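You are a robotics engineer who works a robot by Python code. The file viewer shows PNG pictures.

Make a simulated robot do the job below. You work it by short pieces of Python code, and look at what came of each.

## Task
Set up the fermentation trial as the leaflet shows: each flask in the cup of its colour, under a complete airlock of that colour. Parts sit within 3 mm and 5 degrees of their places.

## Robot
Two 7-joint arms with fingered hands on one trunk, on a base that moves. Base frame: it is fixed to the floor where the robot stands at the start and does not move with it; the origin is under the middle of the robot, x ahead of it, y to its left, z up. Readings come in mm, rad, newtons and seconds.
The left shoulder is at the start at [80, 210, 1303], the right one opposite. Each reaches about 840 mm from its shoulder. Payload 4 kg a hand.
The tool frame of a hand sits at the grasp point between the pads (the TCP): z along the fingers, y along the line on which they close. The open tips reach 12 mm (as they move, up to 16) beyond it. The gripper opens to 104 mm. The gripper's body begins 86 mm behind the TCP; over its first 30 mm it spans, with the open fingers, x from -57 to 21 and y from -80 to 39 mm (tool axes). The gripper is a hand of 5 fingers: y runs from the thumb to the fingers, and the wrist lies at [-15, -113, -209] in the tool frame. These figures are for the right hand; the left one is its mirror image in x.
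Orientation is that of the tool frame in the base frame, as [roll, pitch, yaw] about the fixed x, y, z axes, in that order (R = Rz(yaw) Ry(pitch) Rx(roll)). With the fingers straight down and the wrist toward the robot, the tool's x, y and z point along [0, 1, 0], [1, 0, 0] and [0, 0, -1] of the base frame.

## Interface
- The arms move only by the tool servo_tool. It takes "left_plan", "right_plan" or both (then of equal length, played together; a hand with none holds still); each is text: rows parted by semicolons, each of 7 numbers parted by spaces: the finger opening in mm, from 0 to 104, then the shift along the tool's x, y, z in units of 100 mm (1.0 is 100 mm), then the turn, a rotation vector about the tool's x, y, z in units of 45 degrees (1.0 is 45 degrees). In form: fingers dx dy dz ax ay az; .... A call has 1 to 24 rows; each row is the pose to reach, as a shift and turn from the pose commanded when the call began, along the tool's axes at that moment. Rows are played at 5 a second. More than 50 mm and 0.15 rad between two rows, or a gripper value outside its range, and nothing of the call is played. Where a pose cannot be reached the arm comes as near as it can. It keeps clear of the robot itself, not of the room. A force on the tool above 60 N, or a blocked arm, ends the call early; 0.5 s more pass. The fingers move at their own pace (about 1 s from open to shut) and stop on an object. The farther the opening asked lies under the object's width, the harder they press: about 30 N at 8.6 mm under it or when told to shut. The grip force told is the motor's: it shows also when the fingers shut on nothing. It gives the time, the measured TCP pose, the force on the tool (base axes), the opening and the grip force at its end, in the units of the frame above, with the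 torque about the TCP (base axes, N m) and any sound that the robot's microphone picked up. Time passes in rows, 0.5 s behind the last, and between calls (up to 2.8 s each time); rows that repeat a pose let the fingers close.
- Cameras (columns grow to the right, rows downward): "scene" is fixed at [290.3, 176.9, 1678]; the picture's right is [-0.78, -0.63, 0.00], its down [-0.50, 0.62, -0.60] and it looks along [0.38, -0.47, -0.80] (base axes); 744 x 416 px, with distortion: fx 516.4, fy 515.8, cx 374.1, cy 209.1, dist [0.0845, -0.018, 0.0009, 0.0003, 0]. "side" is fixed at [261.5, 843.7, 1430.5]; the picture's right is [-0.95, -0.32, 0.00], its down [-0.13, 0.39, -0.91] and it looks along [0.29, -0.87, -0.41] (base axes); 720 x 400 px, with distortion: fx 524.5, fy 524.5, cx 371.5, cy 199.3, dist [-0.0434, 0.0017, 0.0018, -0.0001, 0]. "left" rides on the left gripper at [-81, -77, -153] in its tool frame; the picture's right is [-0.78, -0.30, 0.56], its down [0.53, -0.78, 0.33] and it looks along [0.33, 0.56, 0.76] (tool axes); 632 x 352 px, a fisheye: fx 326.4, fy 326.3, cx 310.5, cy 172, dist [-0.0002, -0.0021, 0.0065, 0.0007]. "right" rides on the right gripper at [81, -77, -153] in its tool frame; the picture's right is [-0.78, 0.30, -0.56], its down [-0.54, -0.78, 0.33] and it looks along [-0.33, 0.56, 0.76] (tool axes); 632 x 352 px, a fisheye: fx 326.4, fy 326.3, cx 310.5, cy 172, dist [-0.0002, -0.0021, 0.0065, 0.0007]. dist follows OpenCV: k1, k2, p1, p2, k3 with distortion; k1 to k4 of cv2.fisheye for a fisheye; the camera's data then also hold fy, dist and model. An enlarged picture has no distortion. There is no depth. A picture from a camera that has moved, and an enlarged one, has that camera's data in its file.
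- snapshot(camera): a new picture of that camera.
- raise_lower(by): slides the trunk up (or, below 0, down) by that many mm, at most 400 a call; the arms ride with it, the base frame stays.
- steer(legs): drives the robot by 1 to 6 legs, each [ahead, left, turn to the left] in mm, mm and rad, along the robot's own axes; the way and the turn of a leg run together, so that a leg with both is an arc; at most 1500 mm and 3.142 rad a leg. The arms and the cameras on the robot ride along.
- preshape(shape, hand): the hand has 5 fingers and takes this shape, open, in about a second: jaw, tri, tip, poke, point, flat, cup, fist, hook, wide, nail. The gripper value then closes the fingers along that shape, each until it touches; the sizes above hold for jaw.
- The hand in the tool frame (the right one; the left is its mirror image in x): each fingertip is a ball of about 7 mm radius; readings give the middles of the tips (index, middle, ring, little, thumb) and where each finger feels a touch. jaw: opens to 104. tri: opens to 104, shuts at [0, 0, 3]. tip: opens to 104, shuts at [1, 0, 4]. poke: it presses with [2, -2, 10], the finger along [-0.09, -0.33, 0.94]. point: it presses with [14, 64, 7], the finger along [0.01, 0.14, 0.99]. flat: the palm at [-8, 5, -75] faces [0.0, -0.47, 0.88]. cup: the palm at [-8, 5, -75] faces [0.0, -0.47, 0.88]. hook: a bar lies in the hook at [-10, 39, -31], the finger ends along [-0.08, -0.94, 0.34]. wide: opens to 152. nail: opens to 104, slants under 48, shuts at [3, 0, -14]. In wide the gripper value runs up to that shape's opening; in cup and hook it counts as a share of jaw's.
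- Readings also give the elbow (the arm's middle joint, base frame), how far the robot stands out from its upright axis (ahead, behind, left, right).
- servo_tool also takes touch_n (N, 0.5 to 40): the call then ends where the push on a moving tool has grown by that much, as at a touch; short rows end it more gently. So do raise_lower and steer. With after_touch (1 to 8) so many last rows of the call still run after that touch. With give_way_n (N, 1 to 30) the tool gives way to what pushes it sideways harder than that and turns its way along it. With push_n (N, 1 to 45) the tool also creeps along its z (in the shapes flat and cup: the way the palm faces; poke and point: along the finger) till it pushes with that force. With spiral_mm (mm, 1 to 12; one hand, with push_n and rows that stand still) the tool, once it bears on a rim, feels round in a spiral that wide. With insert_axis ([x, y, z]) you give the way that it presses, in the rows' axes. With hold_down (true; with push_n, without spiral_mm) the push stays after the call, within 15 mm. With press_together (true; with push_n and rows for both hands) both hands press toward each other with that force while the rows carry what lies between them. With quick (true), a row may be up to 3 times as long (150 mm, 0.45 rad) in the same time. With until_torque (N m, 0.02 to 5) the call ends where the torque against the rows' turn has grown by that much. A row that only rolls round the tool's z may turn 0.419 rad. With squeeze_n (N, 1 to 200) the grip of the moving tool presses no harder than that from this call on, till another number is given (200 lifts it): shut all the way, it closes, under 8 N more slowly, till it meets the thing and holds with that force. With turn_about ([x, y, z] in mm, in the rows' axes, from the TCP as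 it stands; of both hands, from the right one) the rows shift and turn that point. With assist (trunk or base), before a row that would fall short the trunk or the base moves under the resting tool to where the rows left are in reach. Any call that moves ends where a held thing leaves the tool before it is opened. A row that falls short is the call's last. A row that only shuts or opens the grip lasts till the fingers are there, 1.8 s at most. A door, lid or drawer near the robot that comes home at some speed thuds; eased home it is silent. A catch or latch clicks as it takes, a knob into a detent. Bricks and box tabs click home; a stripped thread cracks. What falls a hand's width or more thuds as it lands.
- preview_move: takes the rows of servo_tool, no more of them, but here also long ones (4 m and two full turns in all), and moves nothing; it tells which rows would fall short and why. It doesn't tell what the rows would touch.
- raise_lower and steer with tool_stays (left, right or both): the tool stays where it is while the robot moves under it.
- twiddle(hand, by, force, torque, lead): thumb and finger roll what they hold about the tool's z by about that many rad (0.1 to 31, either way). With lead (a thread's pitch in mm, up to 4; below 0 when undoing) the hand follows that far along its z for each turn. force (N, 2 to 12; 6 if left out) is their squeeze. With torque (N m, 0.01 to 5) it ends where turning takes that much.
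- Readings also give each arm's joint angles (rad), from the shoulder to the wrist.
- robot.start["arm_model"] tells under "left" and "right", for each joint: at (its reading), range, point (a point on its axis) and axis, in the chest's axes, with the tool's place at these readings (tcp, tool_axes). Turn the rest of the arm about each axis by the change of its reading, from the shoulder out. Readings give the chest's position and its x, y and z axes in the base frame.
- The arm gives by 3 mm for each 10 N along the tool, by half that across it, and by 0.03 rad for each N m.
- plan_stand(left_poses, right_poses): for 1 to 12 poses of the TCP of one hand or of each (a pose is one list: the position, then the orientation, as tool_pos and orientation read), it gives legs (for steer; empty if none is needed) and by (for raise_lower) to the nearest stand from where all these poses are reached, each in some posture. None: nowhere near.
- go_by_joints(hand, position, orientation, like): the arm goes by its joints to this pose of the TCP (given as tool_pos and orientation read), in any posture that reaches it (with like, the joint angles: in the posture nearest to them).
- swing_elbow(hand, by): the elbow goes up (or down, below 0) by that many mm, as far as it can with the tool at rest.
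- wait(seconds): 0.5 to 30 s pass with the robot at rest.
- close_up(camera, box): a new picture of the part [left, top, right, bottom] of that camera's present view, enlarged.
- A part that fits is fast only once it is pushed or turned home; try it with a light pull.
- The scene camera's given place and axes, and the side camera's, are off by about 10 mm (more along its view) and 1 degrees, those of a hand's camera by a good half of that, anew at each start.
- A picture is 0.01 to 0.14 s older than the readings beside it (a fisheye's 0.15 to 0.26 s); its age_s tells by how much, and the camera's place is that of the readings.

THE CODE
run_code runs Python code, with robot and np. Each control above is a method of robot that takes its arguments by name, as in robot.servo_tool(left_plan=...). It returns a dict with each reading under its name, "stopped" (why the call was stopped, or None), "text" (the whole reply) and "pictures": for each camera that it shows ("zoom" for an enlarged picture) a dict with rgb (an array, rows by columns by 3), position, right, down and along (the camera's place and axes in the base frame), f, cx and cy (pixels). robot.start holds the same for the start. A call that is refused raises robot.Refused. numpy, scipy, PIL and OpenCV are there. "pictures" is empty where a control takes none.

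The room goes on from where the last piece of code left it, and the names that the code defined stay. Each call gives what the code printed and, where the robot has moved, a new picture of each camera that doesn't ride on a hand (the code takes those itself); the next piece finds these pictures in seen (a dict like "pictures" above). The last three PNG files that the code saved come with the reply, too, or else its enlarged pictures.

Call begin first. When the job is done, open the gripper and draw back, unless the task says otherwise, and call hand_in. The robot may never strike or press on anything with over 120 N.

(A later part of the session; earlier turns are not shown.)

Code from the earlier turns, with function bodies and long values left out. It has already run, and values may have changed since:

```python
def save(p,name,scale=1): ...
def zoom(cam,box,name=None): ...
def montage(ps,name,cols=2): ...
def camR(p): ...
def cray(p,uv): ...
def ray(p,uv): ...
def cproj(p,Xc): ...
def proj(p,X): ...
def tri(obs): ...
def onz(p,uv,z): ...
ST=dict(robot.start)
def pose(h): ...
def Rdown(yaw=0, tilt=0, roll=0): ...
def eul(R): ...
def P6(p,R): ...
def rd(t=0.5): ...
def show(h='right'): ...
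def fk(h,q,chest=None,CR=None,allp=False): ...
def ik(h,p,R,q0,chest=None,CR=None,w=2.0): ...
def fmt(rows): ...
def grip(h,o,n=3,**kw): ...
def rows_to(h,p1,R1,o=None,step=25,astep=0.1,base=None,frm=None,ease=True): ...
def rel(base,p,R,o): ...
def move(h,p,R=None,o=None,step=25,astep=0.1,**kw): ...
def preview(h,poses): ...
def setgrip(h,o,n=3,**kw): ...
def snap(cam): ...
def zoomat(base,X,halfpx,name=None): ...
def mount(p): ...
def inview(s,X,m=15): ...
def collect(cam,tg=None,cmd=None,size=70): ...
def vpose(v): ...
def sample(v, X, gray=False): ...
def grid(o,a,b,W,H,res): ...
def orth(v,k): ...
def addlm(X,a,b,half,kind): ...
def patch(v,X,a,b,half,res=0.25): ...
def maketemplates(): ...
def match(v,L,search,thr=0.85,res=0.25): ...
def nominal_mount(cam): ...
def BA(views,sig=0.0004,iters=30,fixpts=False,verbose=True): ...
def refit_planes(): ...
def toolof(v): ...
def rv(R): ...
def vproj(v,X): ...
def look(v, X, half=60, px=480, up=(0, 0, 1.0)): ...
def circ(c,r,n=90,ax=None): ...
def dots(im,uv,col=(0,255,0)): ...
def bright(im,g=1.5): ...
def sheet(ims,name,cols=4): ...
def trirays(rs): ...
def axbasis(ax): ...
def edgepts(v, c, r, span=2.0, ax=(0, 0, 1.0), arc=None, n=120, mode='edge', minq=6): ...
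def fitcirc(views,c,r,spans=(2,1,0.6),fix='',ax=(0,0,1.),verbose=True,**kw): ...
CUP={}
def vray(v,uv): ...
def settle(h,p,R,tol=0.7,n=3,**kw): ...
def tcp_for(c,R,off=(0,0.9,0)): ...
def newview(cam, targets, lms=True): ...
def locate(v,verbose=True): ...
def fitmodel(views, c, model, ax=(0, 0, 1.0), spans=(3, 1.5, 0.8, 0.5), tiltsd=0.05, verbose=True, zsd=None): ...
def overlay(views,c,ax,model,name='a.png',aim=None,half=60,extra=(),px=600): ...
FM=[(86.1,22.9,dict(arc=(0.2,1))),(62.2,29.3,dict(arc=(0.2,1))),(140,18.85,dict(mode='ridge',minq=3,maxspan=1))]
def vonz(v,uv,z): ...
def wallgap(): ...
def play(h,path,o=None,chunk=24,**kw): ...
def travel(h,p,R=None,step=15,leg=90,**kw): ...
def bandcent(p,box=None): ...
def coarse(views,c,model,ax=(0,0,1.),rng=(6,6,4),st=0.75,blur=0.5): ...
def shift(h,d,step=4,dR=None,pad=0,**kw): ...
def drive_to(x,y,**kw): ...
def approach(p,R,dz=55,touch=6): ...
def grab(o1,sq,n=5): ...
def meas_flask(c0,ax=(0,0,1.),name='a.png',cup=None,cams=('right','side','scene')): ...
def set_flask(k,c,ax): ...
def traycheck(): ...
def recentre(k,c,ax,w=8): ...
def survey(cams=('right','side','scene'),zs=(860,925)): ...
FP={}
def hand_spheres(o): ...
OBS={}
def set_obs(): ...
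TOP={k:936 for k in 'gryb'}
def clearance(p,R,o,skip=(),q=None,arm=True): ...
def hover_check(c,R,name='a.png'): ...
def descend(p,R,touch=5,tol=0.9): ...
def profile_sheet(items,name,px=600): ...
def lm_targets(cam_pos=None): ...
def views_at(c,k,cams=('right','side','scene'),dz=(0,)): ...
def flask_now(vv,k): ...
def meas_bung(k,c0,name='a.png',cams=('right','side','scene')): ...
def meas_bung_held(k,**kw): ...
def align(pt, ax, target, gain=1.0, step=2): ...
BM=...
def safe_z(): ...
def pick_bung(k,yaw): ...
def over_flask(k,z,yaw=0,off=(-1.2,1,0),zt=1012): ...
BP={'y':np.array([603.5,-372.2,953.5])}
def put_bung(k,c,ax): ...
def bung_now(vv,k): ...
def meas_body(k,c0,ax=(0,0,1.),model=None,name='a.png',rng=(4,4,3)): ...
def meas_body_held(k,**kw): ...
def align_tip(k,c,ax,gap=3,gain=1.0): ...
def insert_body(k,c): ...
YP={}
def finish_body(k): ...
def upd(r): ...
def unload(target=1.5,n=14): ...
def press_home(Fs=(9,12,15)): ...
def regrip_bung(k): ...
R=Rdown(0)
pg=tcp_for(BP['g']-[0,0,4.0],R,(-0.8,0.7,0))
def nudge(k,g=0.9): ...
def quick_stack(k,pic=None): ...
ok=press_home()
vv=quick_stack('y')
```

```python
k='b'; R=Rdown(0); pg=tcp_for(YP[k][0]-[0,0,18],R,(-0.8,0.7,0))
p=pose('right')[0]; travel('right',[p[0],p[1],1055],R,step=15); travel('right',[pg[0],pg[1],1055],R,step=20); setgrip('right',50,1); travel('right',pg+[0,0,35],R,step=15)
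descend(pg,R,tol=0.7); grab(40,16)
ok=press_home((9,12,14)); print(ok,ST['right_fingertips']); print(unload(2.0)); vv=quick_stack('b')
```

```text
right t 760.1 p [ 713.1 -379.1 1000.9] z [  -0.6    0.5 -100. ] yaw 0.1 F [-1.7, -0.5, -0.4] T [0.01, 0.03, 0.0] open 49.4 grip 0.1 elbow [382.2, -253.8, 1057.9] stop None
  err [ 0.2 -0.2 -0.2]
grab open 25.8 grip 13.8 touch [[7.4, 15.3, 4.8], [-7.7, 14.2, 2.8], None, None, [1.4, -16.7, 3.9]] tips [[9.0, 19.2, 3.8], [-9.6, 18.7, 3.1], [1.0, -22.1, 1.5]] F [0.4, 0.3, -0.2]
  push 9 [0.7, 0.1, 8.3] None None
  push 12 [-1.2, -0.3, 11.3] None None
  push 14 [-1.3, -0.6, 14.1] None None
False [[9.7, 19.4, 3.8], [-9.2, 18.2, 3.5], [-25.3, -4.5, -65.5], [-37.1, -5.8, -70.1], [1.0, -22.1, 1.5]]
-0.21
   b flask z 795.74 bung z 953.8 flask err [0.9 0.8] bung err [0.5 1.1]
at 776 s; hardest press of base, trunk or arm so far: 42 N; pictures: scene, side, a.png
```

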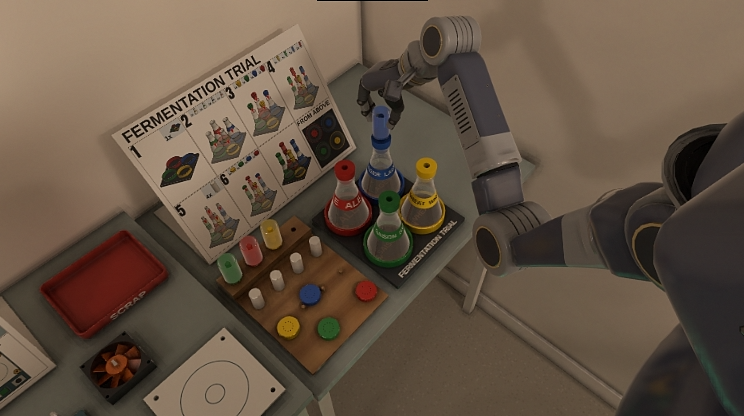

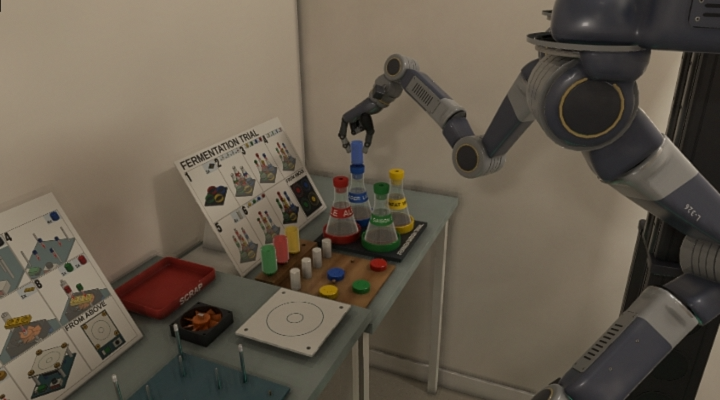

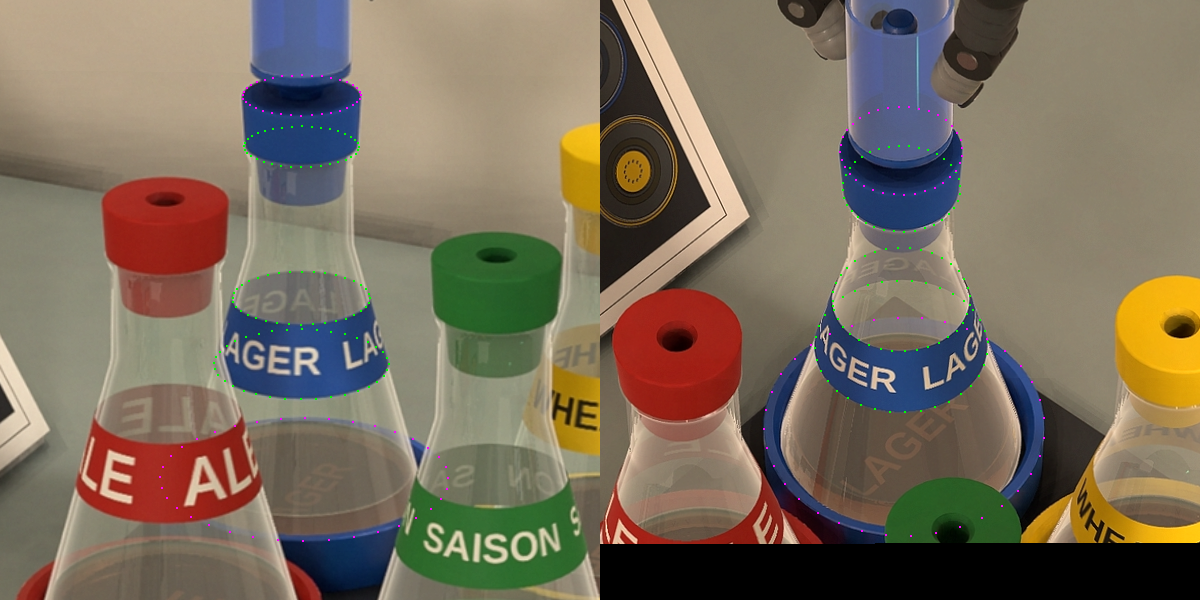

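```python
for i in range(4):
    shift('right',[0,0,0.8],step=1); r=rd(1); print(r['right_mean force'],r['right_tool_pos'])
    if r['right_mean force'][2]<-1.2: break
vv=quick_stack('b')
```

```text
[-0.09, 0.02, -0.08] [713.8, -377.9, 1000.6]
[0.05, 0.08, -0.56] [714.0, -378.8, 1001.1]
[0.19, 0.24, -0.52] [713.4, -377.9, 1002.7]
[0.01, 0.26, -0.06] [713.8, -377.6, 1002.7]
   b flask z 795.74 bung z 955.63 flask err [0.9 0.7] bung err [0.9 0.8]
at 782 s; hardest press of base, trunk or arm so far: 42 N; pictures: scene, side, a.png
```

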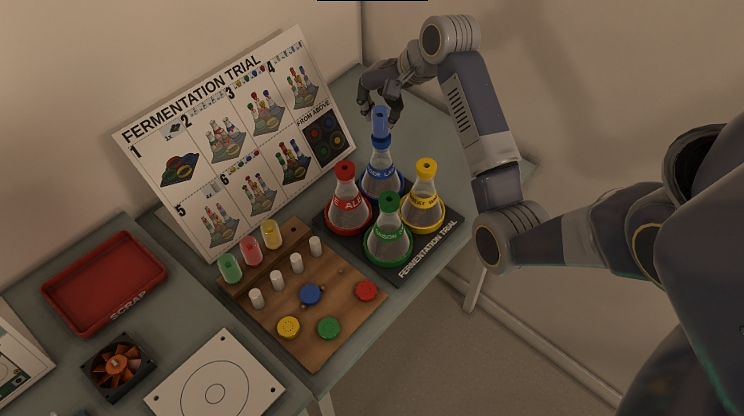

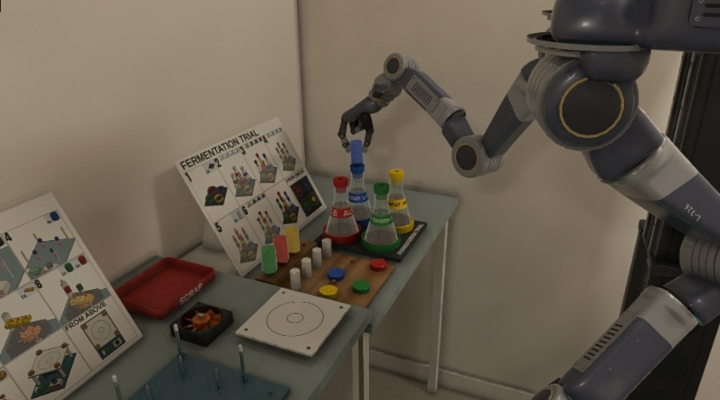

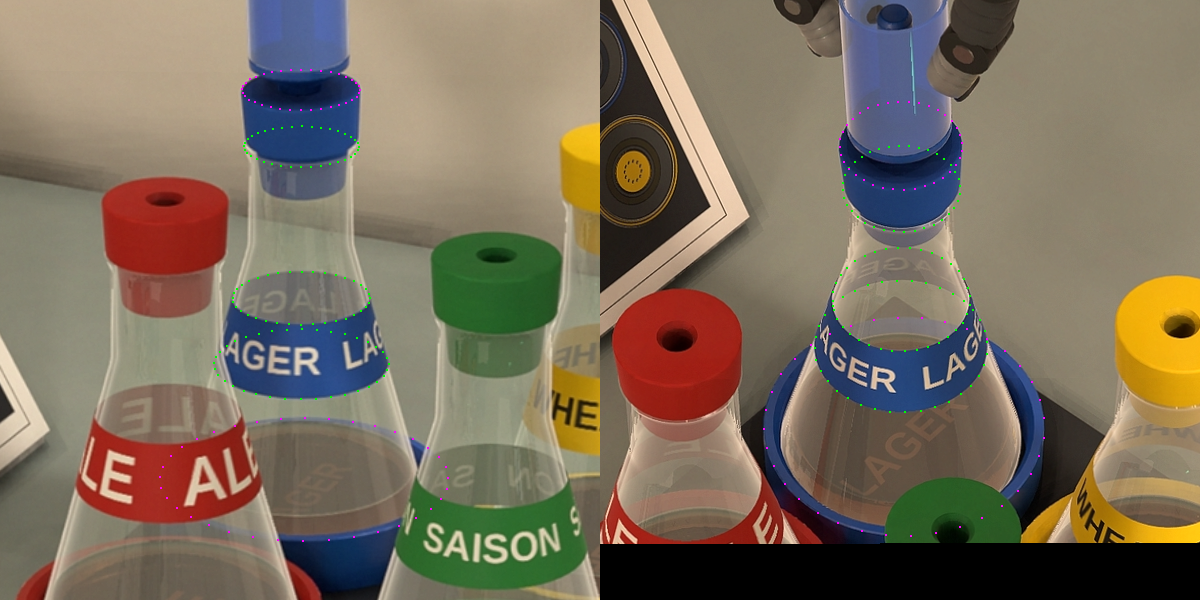

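```python
r=shift('right',[0,0,-5],step=0.7,touch_n=3); r=rd(); print(r['right_mean force'])
setgrip('right',52,1); shift('right',[0,0,45],step=7); rd(1); vv=quick_stack('b')
TOP['b']=954; set_obs(); OBS['bodyB']=[(BP['b'][0],BP['b'][1],960,1019.5,16.5)]
for roll in(20,25,30,35,40):
    for yaw in(0,-20):
        R=Rdown(yaw,0,roll); 
        if R[2,0]<0: R=Rdown(yaw,0,-roll)
        pg=BP['b']-[0,0,8.5]-R@np.array([-0.8,0.7,3.5]); print(roll,yaw,R[:,2],*clearance(pg,R,36,skip=('Fb',)))
```

```text
STOPPED stopped in row 9 (right hand): the force on the tool changed by as much as was asked; the commanded pose now lies on the row's line, as far along as the tool got
[0.48, -0.11, 0.3]
   b flask z 795.74 bung z 953.65 flask err [0.9 0.8] bung err [0.1 0.7]
20 0 [ 0.   0.3 -0.9] [(5.9, 'bodyB', 'hand1'), (45.6, 'Fy', 'hand27'), (68.0, 'Fr', 'hand0')] ik 0 q [0.45, 0.72, 0.31, 1.06, 0.45, -1.45, -0.59] elbow [385.0, -268.0, 1064.0]
20 -20 [ 0.1  0.3 -0.9] [(5.9, 'bodyB', 'hand1'), (44.0, 'Fy', 'hand27'), (71.4, 'Fr', 'hand24')] ik 0 q [0.36, 0.58, 0.32, 1.29, 0.31, -1.31, -0.22] elbow [359.0, -239.0, 1041.0]
25 0 [ 0.   0.4 -0.9] [(5.5, 'bodyB', 'hand1'), (45.9, 'Fy', 'hand27'), (68.4, 'Fr', 'hand0')] ik 0 q [0.47, 0.76, 0.35, 0.99, 0.49, -1.48, -0.6] elbow [391.0, -274.0, 1070.0]
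25 -20 [ 0.1  0.4 -0.9] [(5.5, 'bodyB', 'hand1'), (43.3, 'Fy', 'hand27'), (71.4, 'Fr', 'hand24')] ik 0 q [0.38, 0.59, 0.36, 1.25, 0.39, -1.32, -0.24] elbow [360.0, -242.0, 1042.0]
30 0 [ 0.   0.5 -0.9] [(5.2, 'bodyB', 'hand1'), (46.1, 'Fy', 'hand27'), (68.8, 'Fr', 'hand0')] ik 0 q [0.5, 0.79, 0.38, 0.91, 0.52, -1.5, -0.62] elbow [396.0, -281.0, 1077.0]
30 -20 [ 0.2  0.5 -0.9] [(5.2, 'bodyB', 'hand1'), (42.2, 'Fy', 'hand29'), (71.5, 'Fr', 'hand24')] ik 0 q [0.4, 0.6, 0.4, 1.21, 0.46, -1.33, -0.27] elbow [362.0, -245.0, 1044.0]
35 0 [ 0.   0.6 -0.8] [(4.9, 'bodyB', 'hand1'), (46.3, 'Fy', 'hand27'), (69.3, 'Fr', 'hand0')] ik 0 q [0.52, 0.82, 0.42, 0.82, 0.55, -1.52, -0.63] elbow [400.0, -289.0, 1084.0]
35 -20 [ 0.2  0.5 -0.8] [(4.9, 'bodyB', 'hand1'), (41.2, 'Fy', 'hand29'), (71.6, 'Fr', 'hand24')] ik 0 q [0.41, 0.61, 0.44, 1.17, 0.53, -1.35, -0.29] elbow [364.0, -248.0, 1045.0]
40 0 [ 0.   0.6 -0.8] [(4.5, 'bodyB', 'hand0'), (46.6, 'Fy', 'hand27'), (69.8, 'Fr', 'hand0')] ik 0 q [0.55, 0.86, 0.45, 0.72, 0.58, -1.53, -0.64] elbow [405.0, -298.0, 1092.0]
40 -20 [ 0.2  0.6 -0.8] [(4.5, 'bodyB', 'hand0'), (40.1, 'Fy', 'hand29'), (71.6, 'Fr', 'hand24')] ik 0 q [0.43, 0.62, 0.48, 1.12, 0.59, -1.37, -0.32] elbow [367.0, -251.0, 1048.0]
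at 789 s; hardest press of base, trunk or arm so far: 42 N; pictures: scene, side, a.png
```

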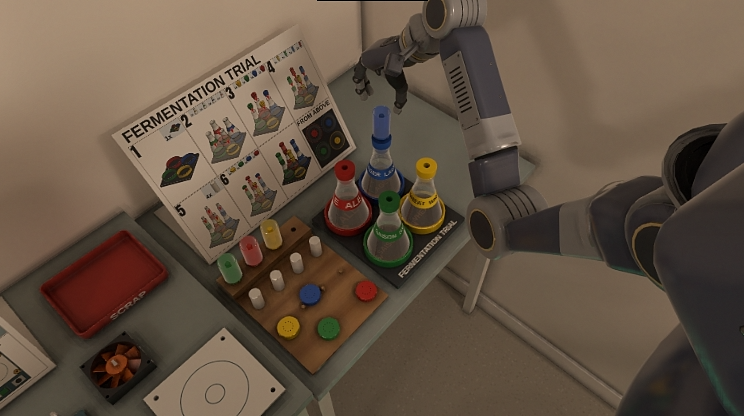

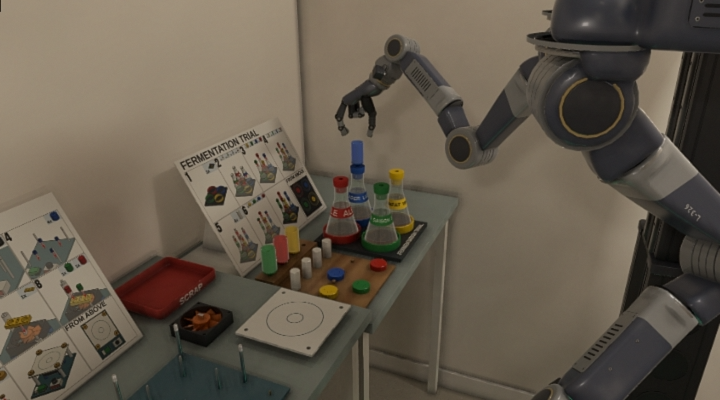

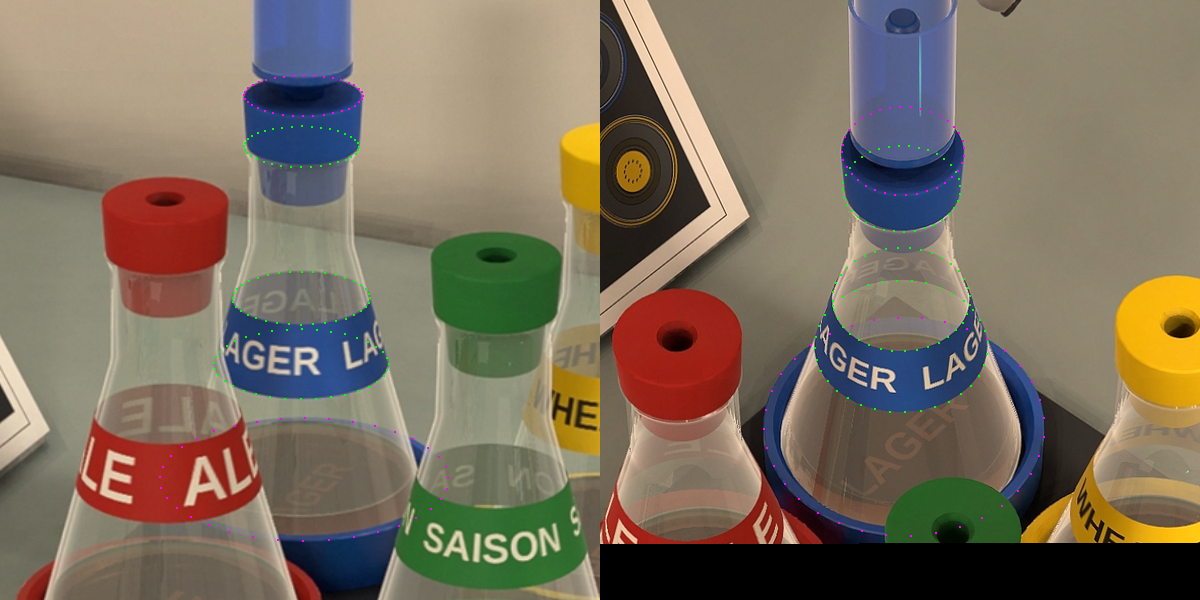

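```python
R=Rdown(-10,0,28)
if R[2,0]<0: R=Rdown(-10,0,-28)
ctr=np.r_[(BP['b'][:2]+FP['b'][:2])/2,953.6-8.5]
pg=ctr-R@np.array([-0.8,0.7,3.5]); side=np.array([R[0,0],R[1,0],0]); side/=np.linalg.norm(side)
path=[pg-side*55+[0,0,100],pg-side*55+[0,0,20],pg-side*25+[0,0,5],pg]
for p in path: print(p,*clearance(p,R,60))
print(preview('right',[(p,R) for p in path]))
setgrip('right',60,1)
travel('right',path[0],R,step=15); travel('right',path[1],R,step=12,touch_n=5); travel('right',path[2],R,step=6,touch_n=4); show(); print(wallgap(),ST['stands out'])
save(snap('right'),'a.png',1.5); zoom('side',[300,90,420,190],'b.png')
```

```text
[ 702.7 -434.8 1048.6] [(45.1, 'bodyB', 'hand0'), (94.3, 'Fb', 'hand12'), (104.3, 'Fy', 'hand24')] ik 0 q [0.55, 0.9, 0.39, 1.09, 0.43, -1.65, -0.41] elbow [412.0, -303.0, 1101.0]
[ 702.7 -434.8  968.6] [(34.4, 'Fb', 'hand0'), (35.2, 'bodyB', 'hand0'), (56.8, 'Fy', 'hand25')] ik 0 q [0.56, 0.8, 0.4, 0.98, 0.46, -1.48, -0.52] elbow [392.0, -293.0, 1079.0]
[ 707.9 -405.2  953.6] [(12.4, 'Fb', 'hand0'), (16.7, 'bodyB', 'hand0'), (38.1, 'Fy', 'hand27')] ik 0 q [0.49, 0.73, 0.39, 1.04, 0.48, -1.44, -0.49] elbow [384.0, -274.0, 1066.0]
[ 712.3 -380.6  948.6] [(9.8, 'Fb', 'hand12'), (15.9, 'bodyB', 'hand0'), (32.3, 'Fy', 'hand27')] ik 0 q [0.44, 0.68, 0.38, 1.1, 0.48, -1.41, -0.44] elbow [378.0, -260.0, 1057.0]
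every row is in reach
right fingertips at the last pose, as now bent (base frame): [[748.0, -376.0, 951.0], [745.0, -392.0, 942.0], [698.0, -427.0, 987.0], [695.0, -440.0, 987.0], [681.0, -373.0, 947.0]]
right t 798.1 p [ 706.1 -403.9  952.9] z [  7.3  46.2 -88.4] yaw -10.0 F [0.6, 0.8, -0.1] T [0.01, 0.04, 0.01] open 58.4 grip 0.1 elbow [385.3, -271.2, 1065.8] stop None
328.3445 [635.0, 270.0, 364.0, 567.0]
at 798 s; hardest press of base, trunk or arm so far: 42 N; pictures: scene, side, a.png, b.png
```

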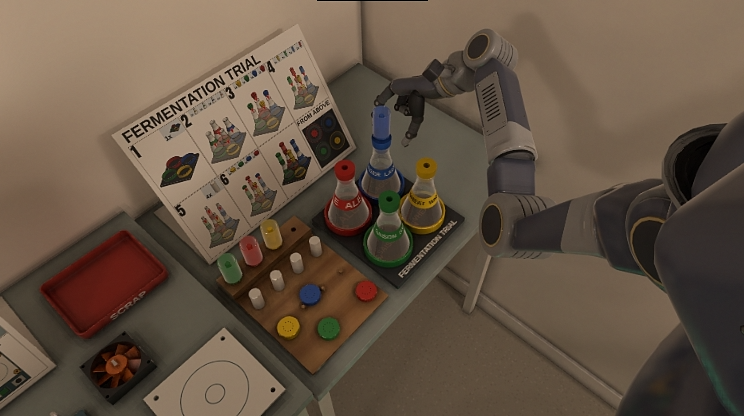

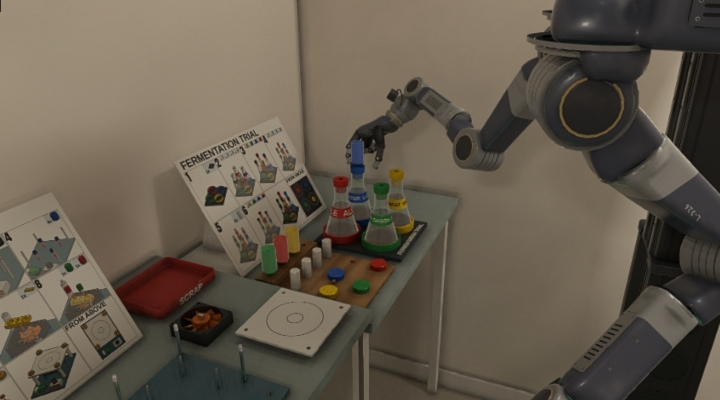

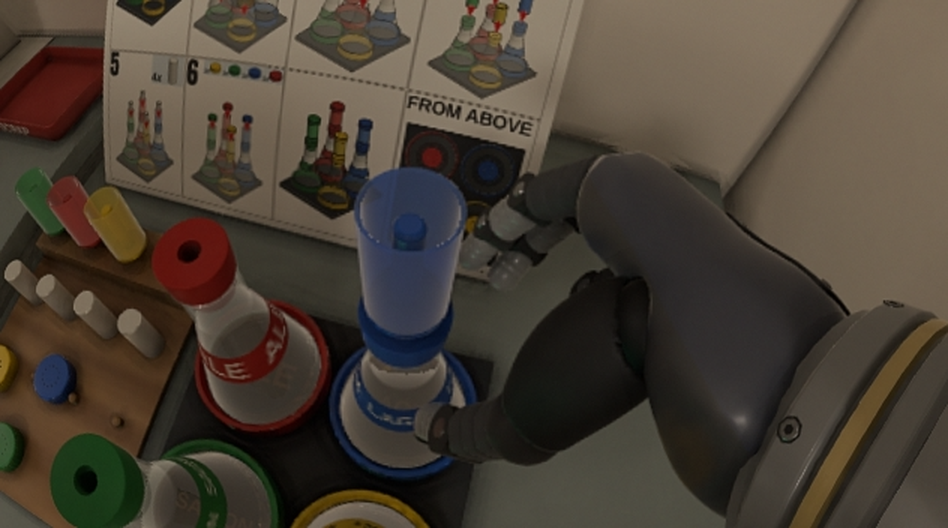

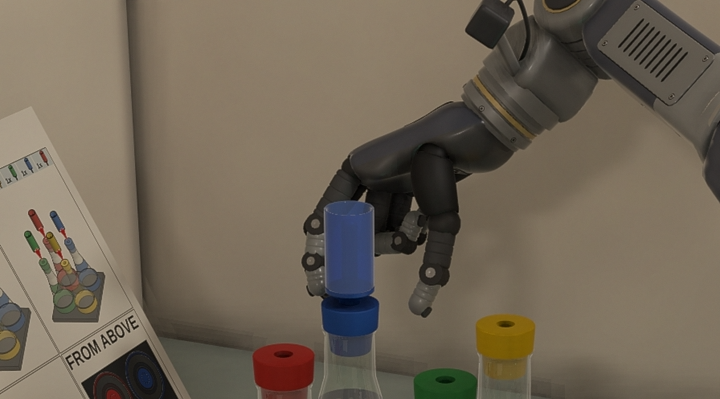

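```python
move('right',pg+[0,0,0.5],R,step=3,touch_n=3); settle('right',pg+[0,0,0.5],R,tol=0.8,n=3); show(); print(pose('right')[0]-pg)
grab(46,20); vv=quick_stack('b')
axd=[float(x) for x in pose('right')[1].T@np.array([0,0,-1.])]
for F in (6,9,12,14):
    r=grip('right',0,10,push_n=F,insert_axis=axd); print('  push',F,r['right_contact_force'],r['stopped'],r.get('heard'),r['right_tool_pos'])
    if r.get('heard') or r['stopped']: break
vv=quick_stack('b','b.png')
```

```text
right t 802.4 p [ 712.1 -380.3  950.4] z [  8.2  46.2 -88.3] yaw -10.0 F [1.1, -0.2, -0.4] T [0.0, -0.02, 0.02] open 58.4 grip 0.0 elbow [379.3, -258.8, 1057.4] stop None
[-0.2  0.3  1.8]
grab open 31.5 grip 19.9 touch [[7.4, 19.0, 3.2], [-7.2, 18.3, 4.2], None, None, [0.6, -17.4, 2.4]] tips [[9.3, 22.9, 4.0], [-9.6, 22.2, 3.4], [0.1, -22.6, 1.6]] F [-0.4, -0.8, -0.4]
   b flask z 795.74 bung z 953.72 flask err [0.9 0.7] bung err [0.2 0.8]
  push 6 [-0.3, 0.5, 6.0] None None [712.9, -380.3, 948.3]
  push 9 [-0.1, 0.9, 8.3] None None [713.0, -380.4, 947.9]
  HEARD snap at 812.5
  push 12 [0.2, 0.2, 11.3] None snap [713.3, -380.4, 947.8]
   b flask z 795.71 bung z 953.88 flask err [1.4 0.7] bung err [1.3 0.7]
at 813 s; hardest press of base, trunk or arm so far: 42 N; pictures: scene, side, a.png, b.png
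```

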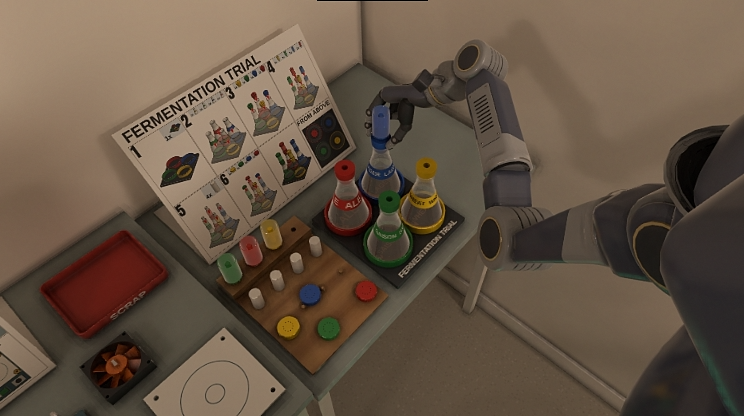

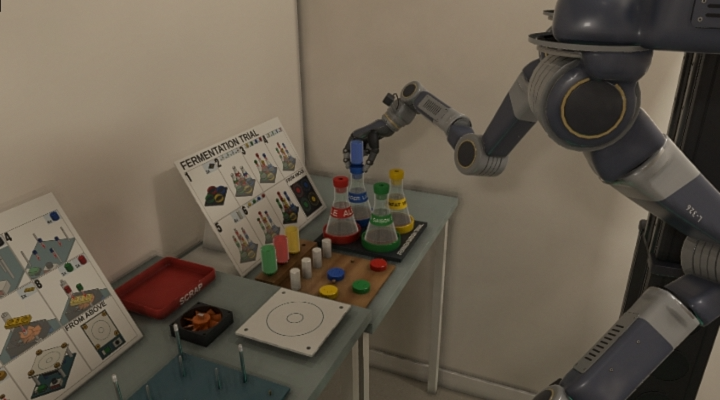

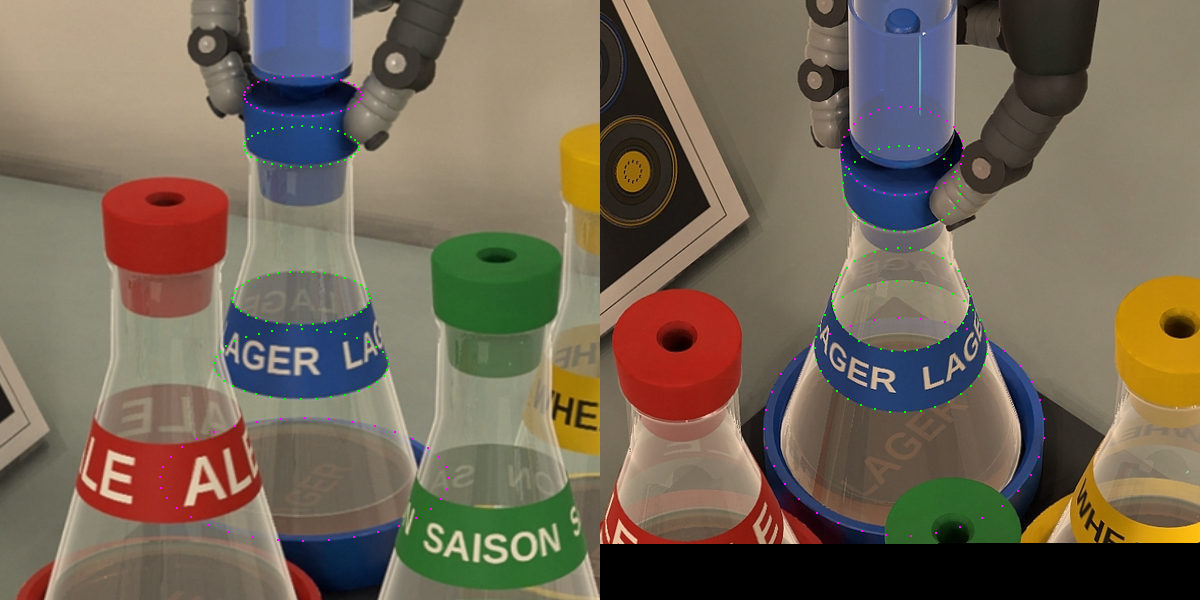

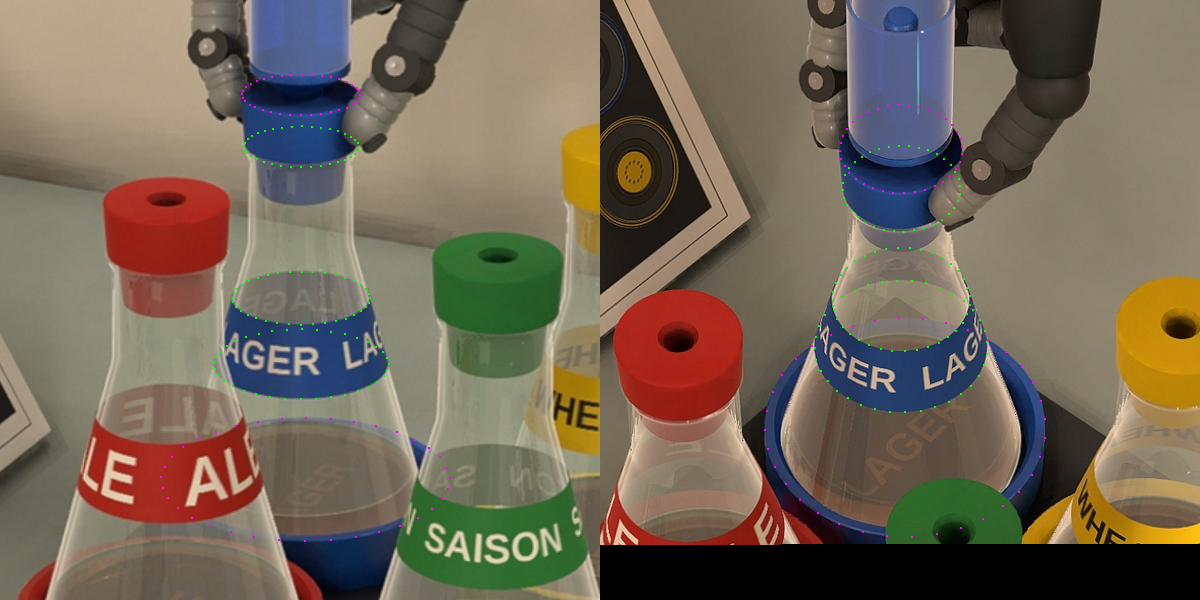

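```python
print(unload(0.5))
e=FP['b'][:2]-CUP['b'][:2]
shift('right',[-e[0]*0.9,-e[1]*0.9,3.0],step=0.5); r=rd(10); print(r['right_mean force']); quick_stack('b')
r=shift('right',[0,0,-6],step=0.5,touch_n=2.5); r=rd(); print(r['right_mean force']); vv=quick_stack('b')
```

```text
-0.41
[0.05, -0.05, -2.62]
   b flask z 799.19 bung z 956.03 flask err [-0.9  2.1] bung err [ 0.7 -1.7]
STOPPED stopped in row 14 (right hand): the force on the tool changed by as much as was asked; the commanded pose now lies on the row's line, as far along as the tool got
[-0.53, 0.33, 0.46]
   b flask z 796.04 bung z 954.17 flask err [-1.8  1. ] bung err [-1.1  0.4]
at 835 s; hardest press of base, trunk or arm so far: 42 N; pictures: scene, side, a.png
```

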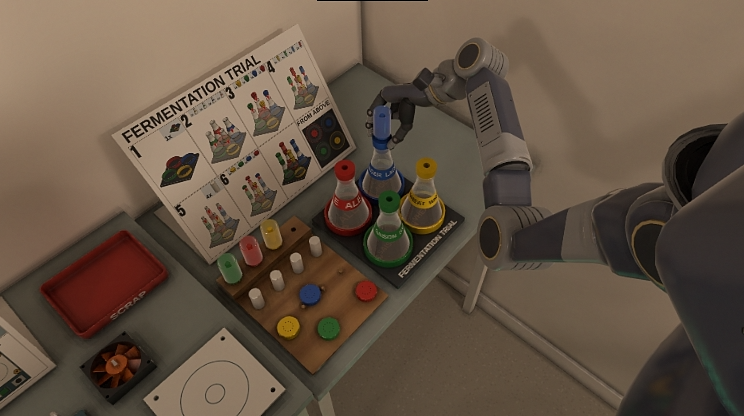

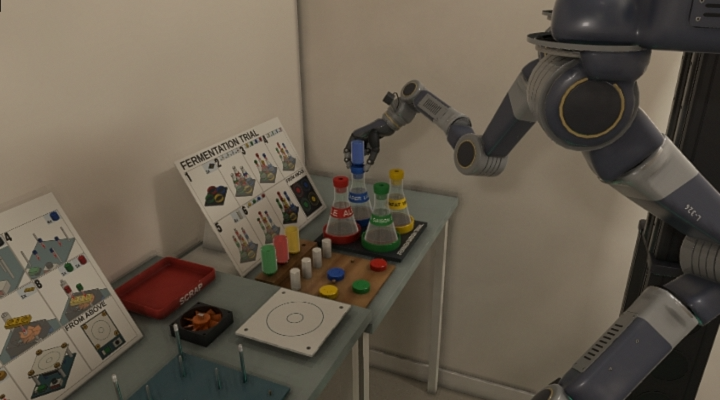

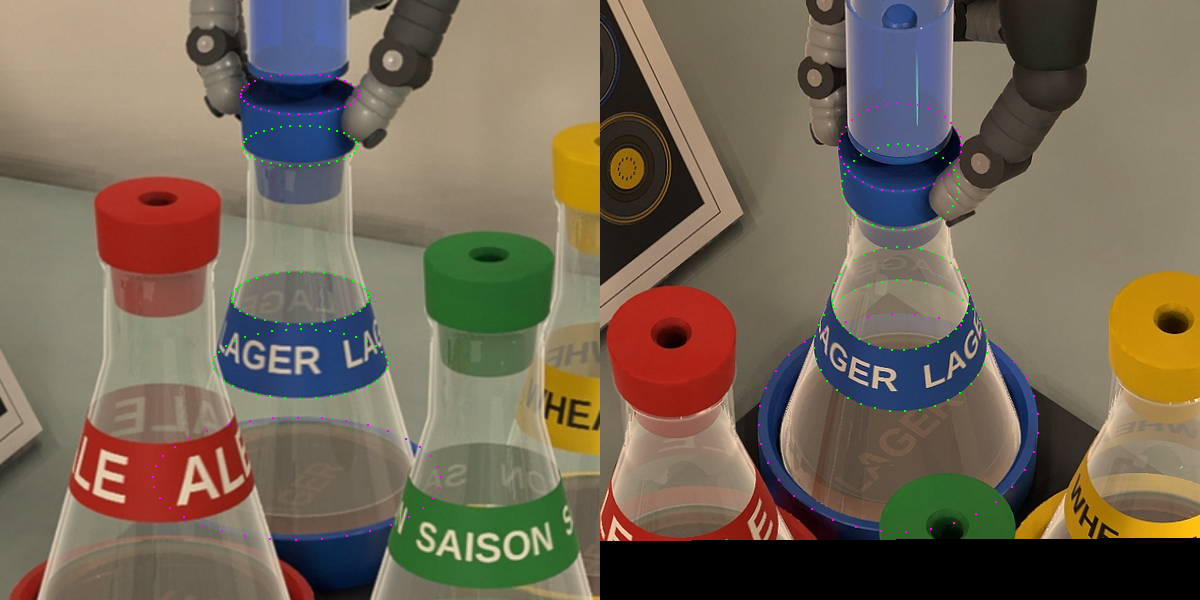

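```python
shift('right',[1.6,-0.9,2.5],step=0.4); r=rd(12); print(r['right_mean force']); quick_stack('b')
r=shift('right',[0,0,-5],step=0.5,touch_n=2.5); r=rd(); print(r['right_mean force']); vv=quick_stack('b')
```

```text
[-0.02, 0.0, -2.56]
   b flask z 797.38 bung z 955.51 flask err [-0.2  1.6] bung err [ 0.4 -1.6]
STOPPED stopped in row 8 (right hand): the force on the tool changed by as much as was asked; the commanded pose now lies on the row's line, as far along as the tool got
[-0.68, 0.73, 0.55]
   b flask z 796.26 bung z 954.43 flask err [-0.2  1.1] bung err [ 0.7 -0.8]
at 852 s; hardest press of base, trunk or arm so far: 42 N; pictures: scene, side, a.png
```

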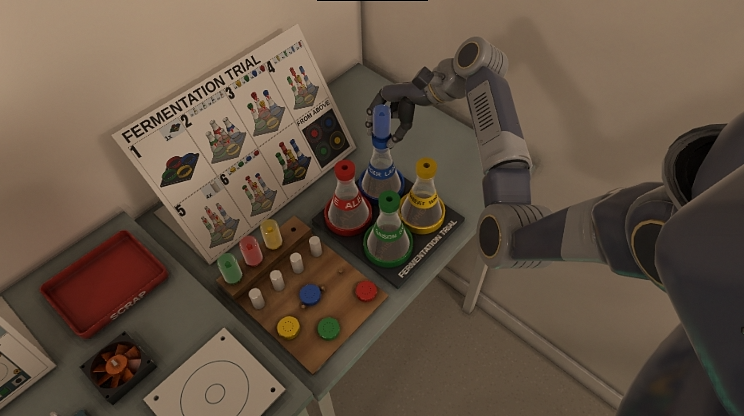

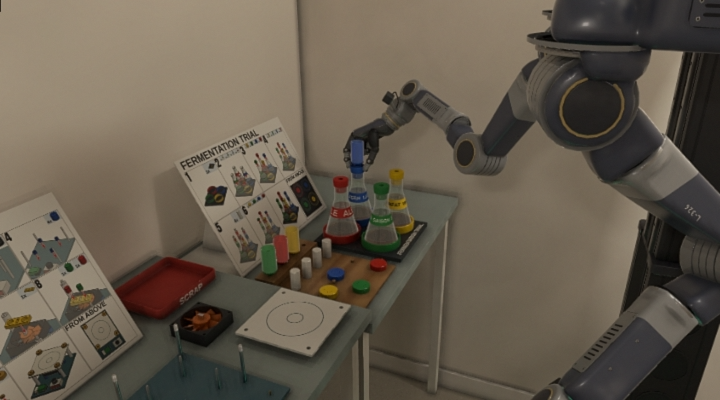

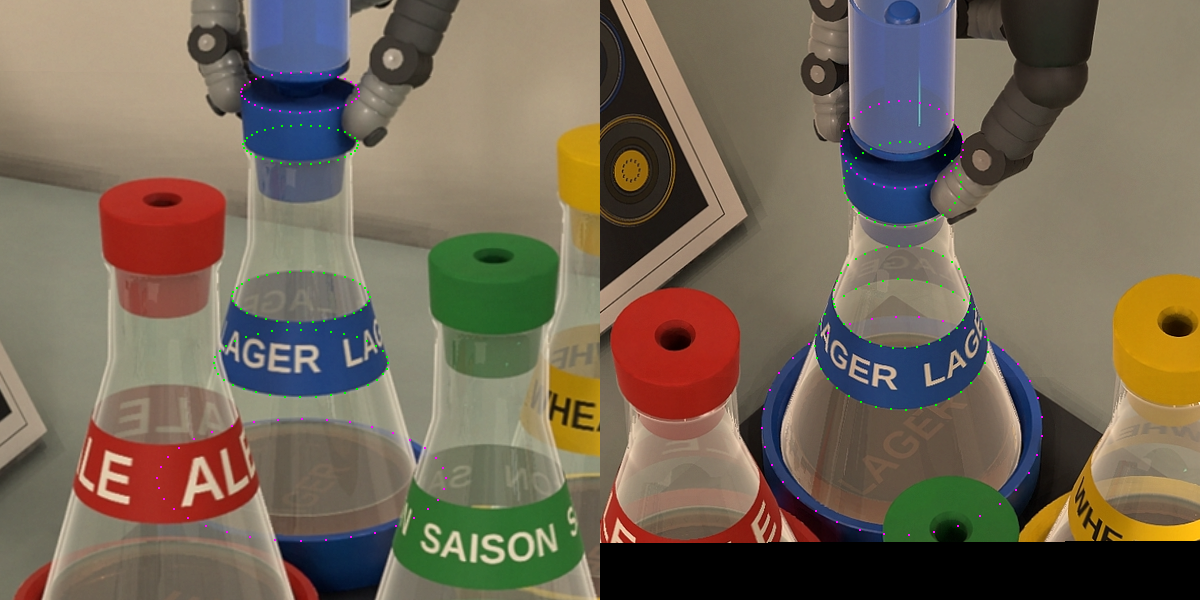

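```python
shift('right',[0,0.5,-0.8],step=0.5); setgrip('right',60,1)
travel('right',path[2],R,step=5); travel('right',path[1],R,step=10); travel('right',path[0]+[0,0,10],R,step=15); rd(1)
vv=quick_stack('b'); OBS.pop('bodyB',None); TOP['b']=1020; set_obs()
travel('right',[730,-380,1065],Rdown(-5),step=20); show()
```

```text
b flask z 795.75 bung z 953.91 flask err [-0.3  1.1] bung err [-0.4  1.2]
right t 863.2 p [ 730.5 -377.8 1066.7] z [   0.4    0.1 -100. ] yaw -5.0 F [-0.5, 0.8, -0.1] T [-0.03, 0.02, 0.01] open 59.2 grip 0.2 elbow [410.6, -266.4, 1085.4] stop None
at 863 s; hardest press of base, trunk or arm so far: 42 N; pictures: scene, side, a.png
```

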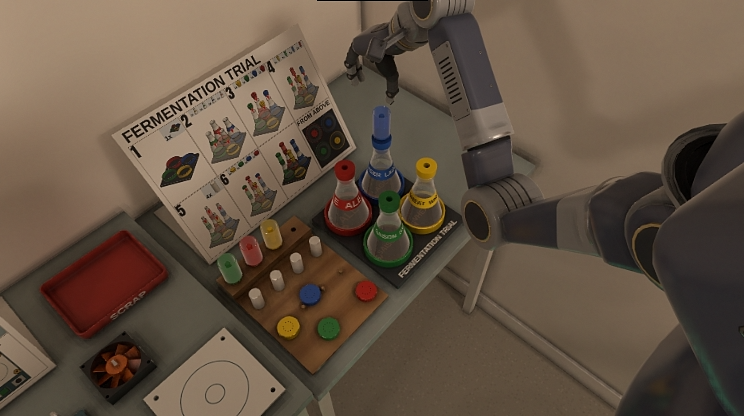

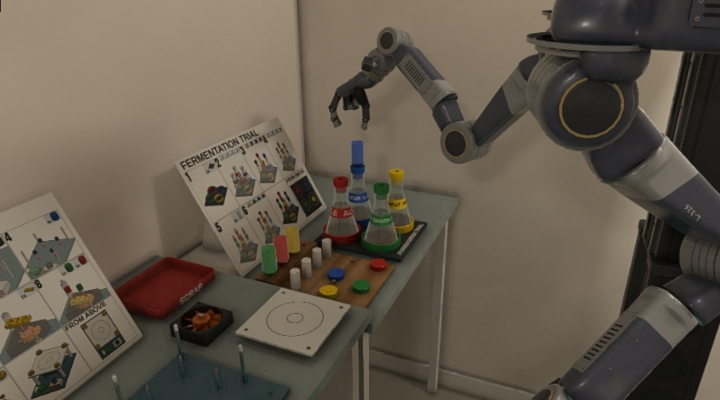

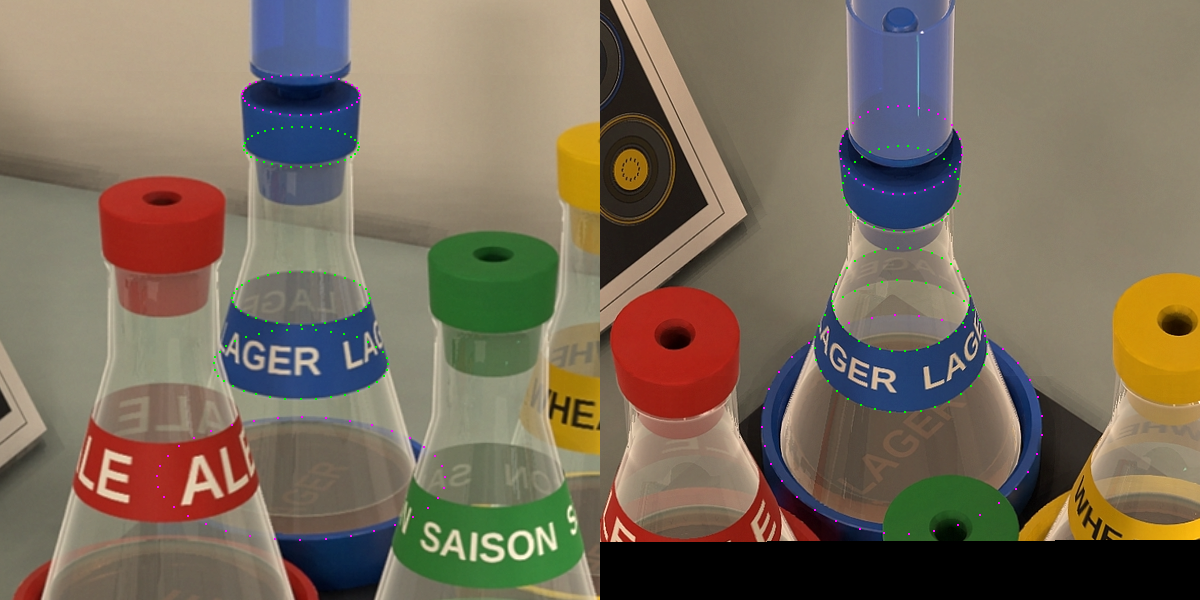

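```python
k='g'; R=Rdown(0); pg=tcp_for(np.r_[FP[k][:2],921],R,(-0.8,0.7,0))
print(clearance(pg,R,58,skip=('Fg',)))
travel('right',[650,-280,1065],R,step=20); travel('right',[pg[0],pg[1],1000],R,step=20); travel('right',pg+[0,0,55],R,step=15)
descend(pg,R,tol=0.7); grab(44,20); vv=quick_stack('g')
ok=press_home((9,12,15)); print(ok); print(unload(2.0))
setgrip('right',58,1); shift('right',[0,0,70],step=8); rd(1); vv=quick_stack('g','b.png')
```

```text
([(26.8, 'Fr', 'hand19'), (33.6, 'Fy', 'hand44'), (70.0, 'Fb', 'hand60')], 'ik 0 q [0.27, 0.14, 0.04, 1.81, 0.19, -1.33, -0.31] elbow [238.0, -198.0, 1002.0]')
right t 874.3 p [ 610.1 -268.9  921.8] z [  -0.6   -0.2 -100. ] yaw -0.2 F [0.8, -0.6, 0.3] T [0.0, 0.0, -0.02] open 59.2 grip 0.1 elbow [237.9, -195.7, 1004.9] stop None
  err [ 0.2 -0.3  0.8]
grab open 28.0 grip 20.2 touch [[7.6, 18.9, 4.2], [-7.8, 16.6, 2.9], None, None, [1.5, -15.5, 2.8]] tips [[9.2, 22.3, 4.0], [-10.2, 21.2, 4.5], [-0.6, -20.8, 2.9]] F [-0.4, 0.4, -0.1]
   g flask z 795.78 bung z 953.92 flask err [ 0.9 -0.1] bung err [ 1.3 -0. ]
  push 9 [-1.2, 0.4, 8.9] None None
  push 12 [-1.2, 0.1, 12.0] None None
  push 15 [-2.0, 0.9, 15.8] None None
False
-0.3
   g flask z 795.59 bung z 953.75 flask err [1.9 0.4] bung err [1.8 0.6]
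at 898 s; hardest press of base, trunk or arm so far: 42 N; pictures: scene, side, a.png, b.png
```

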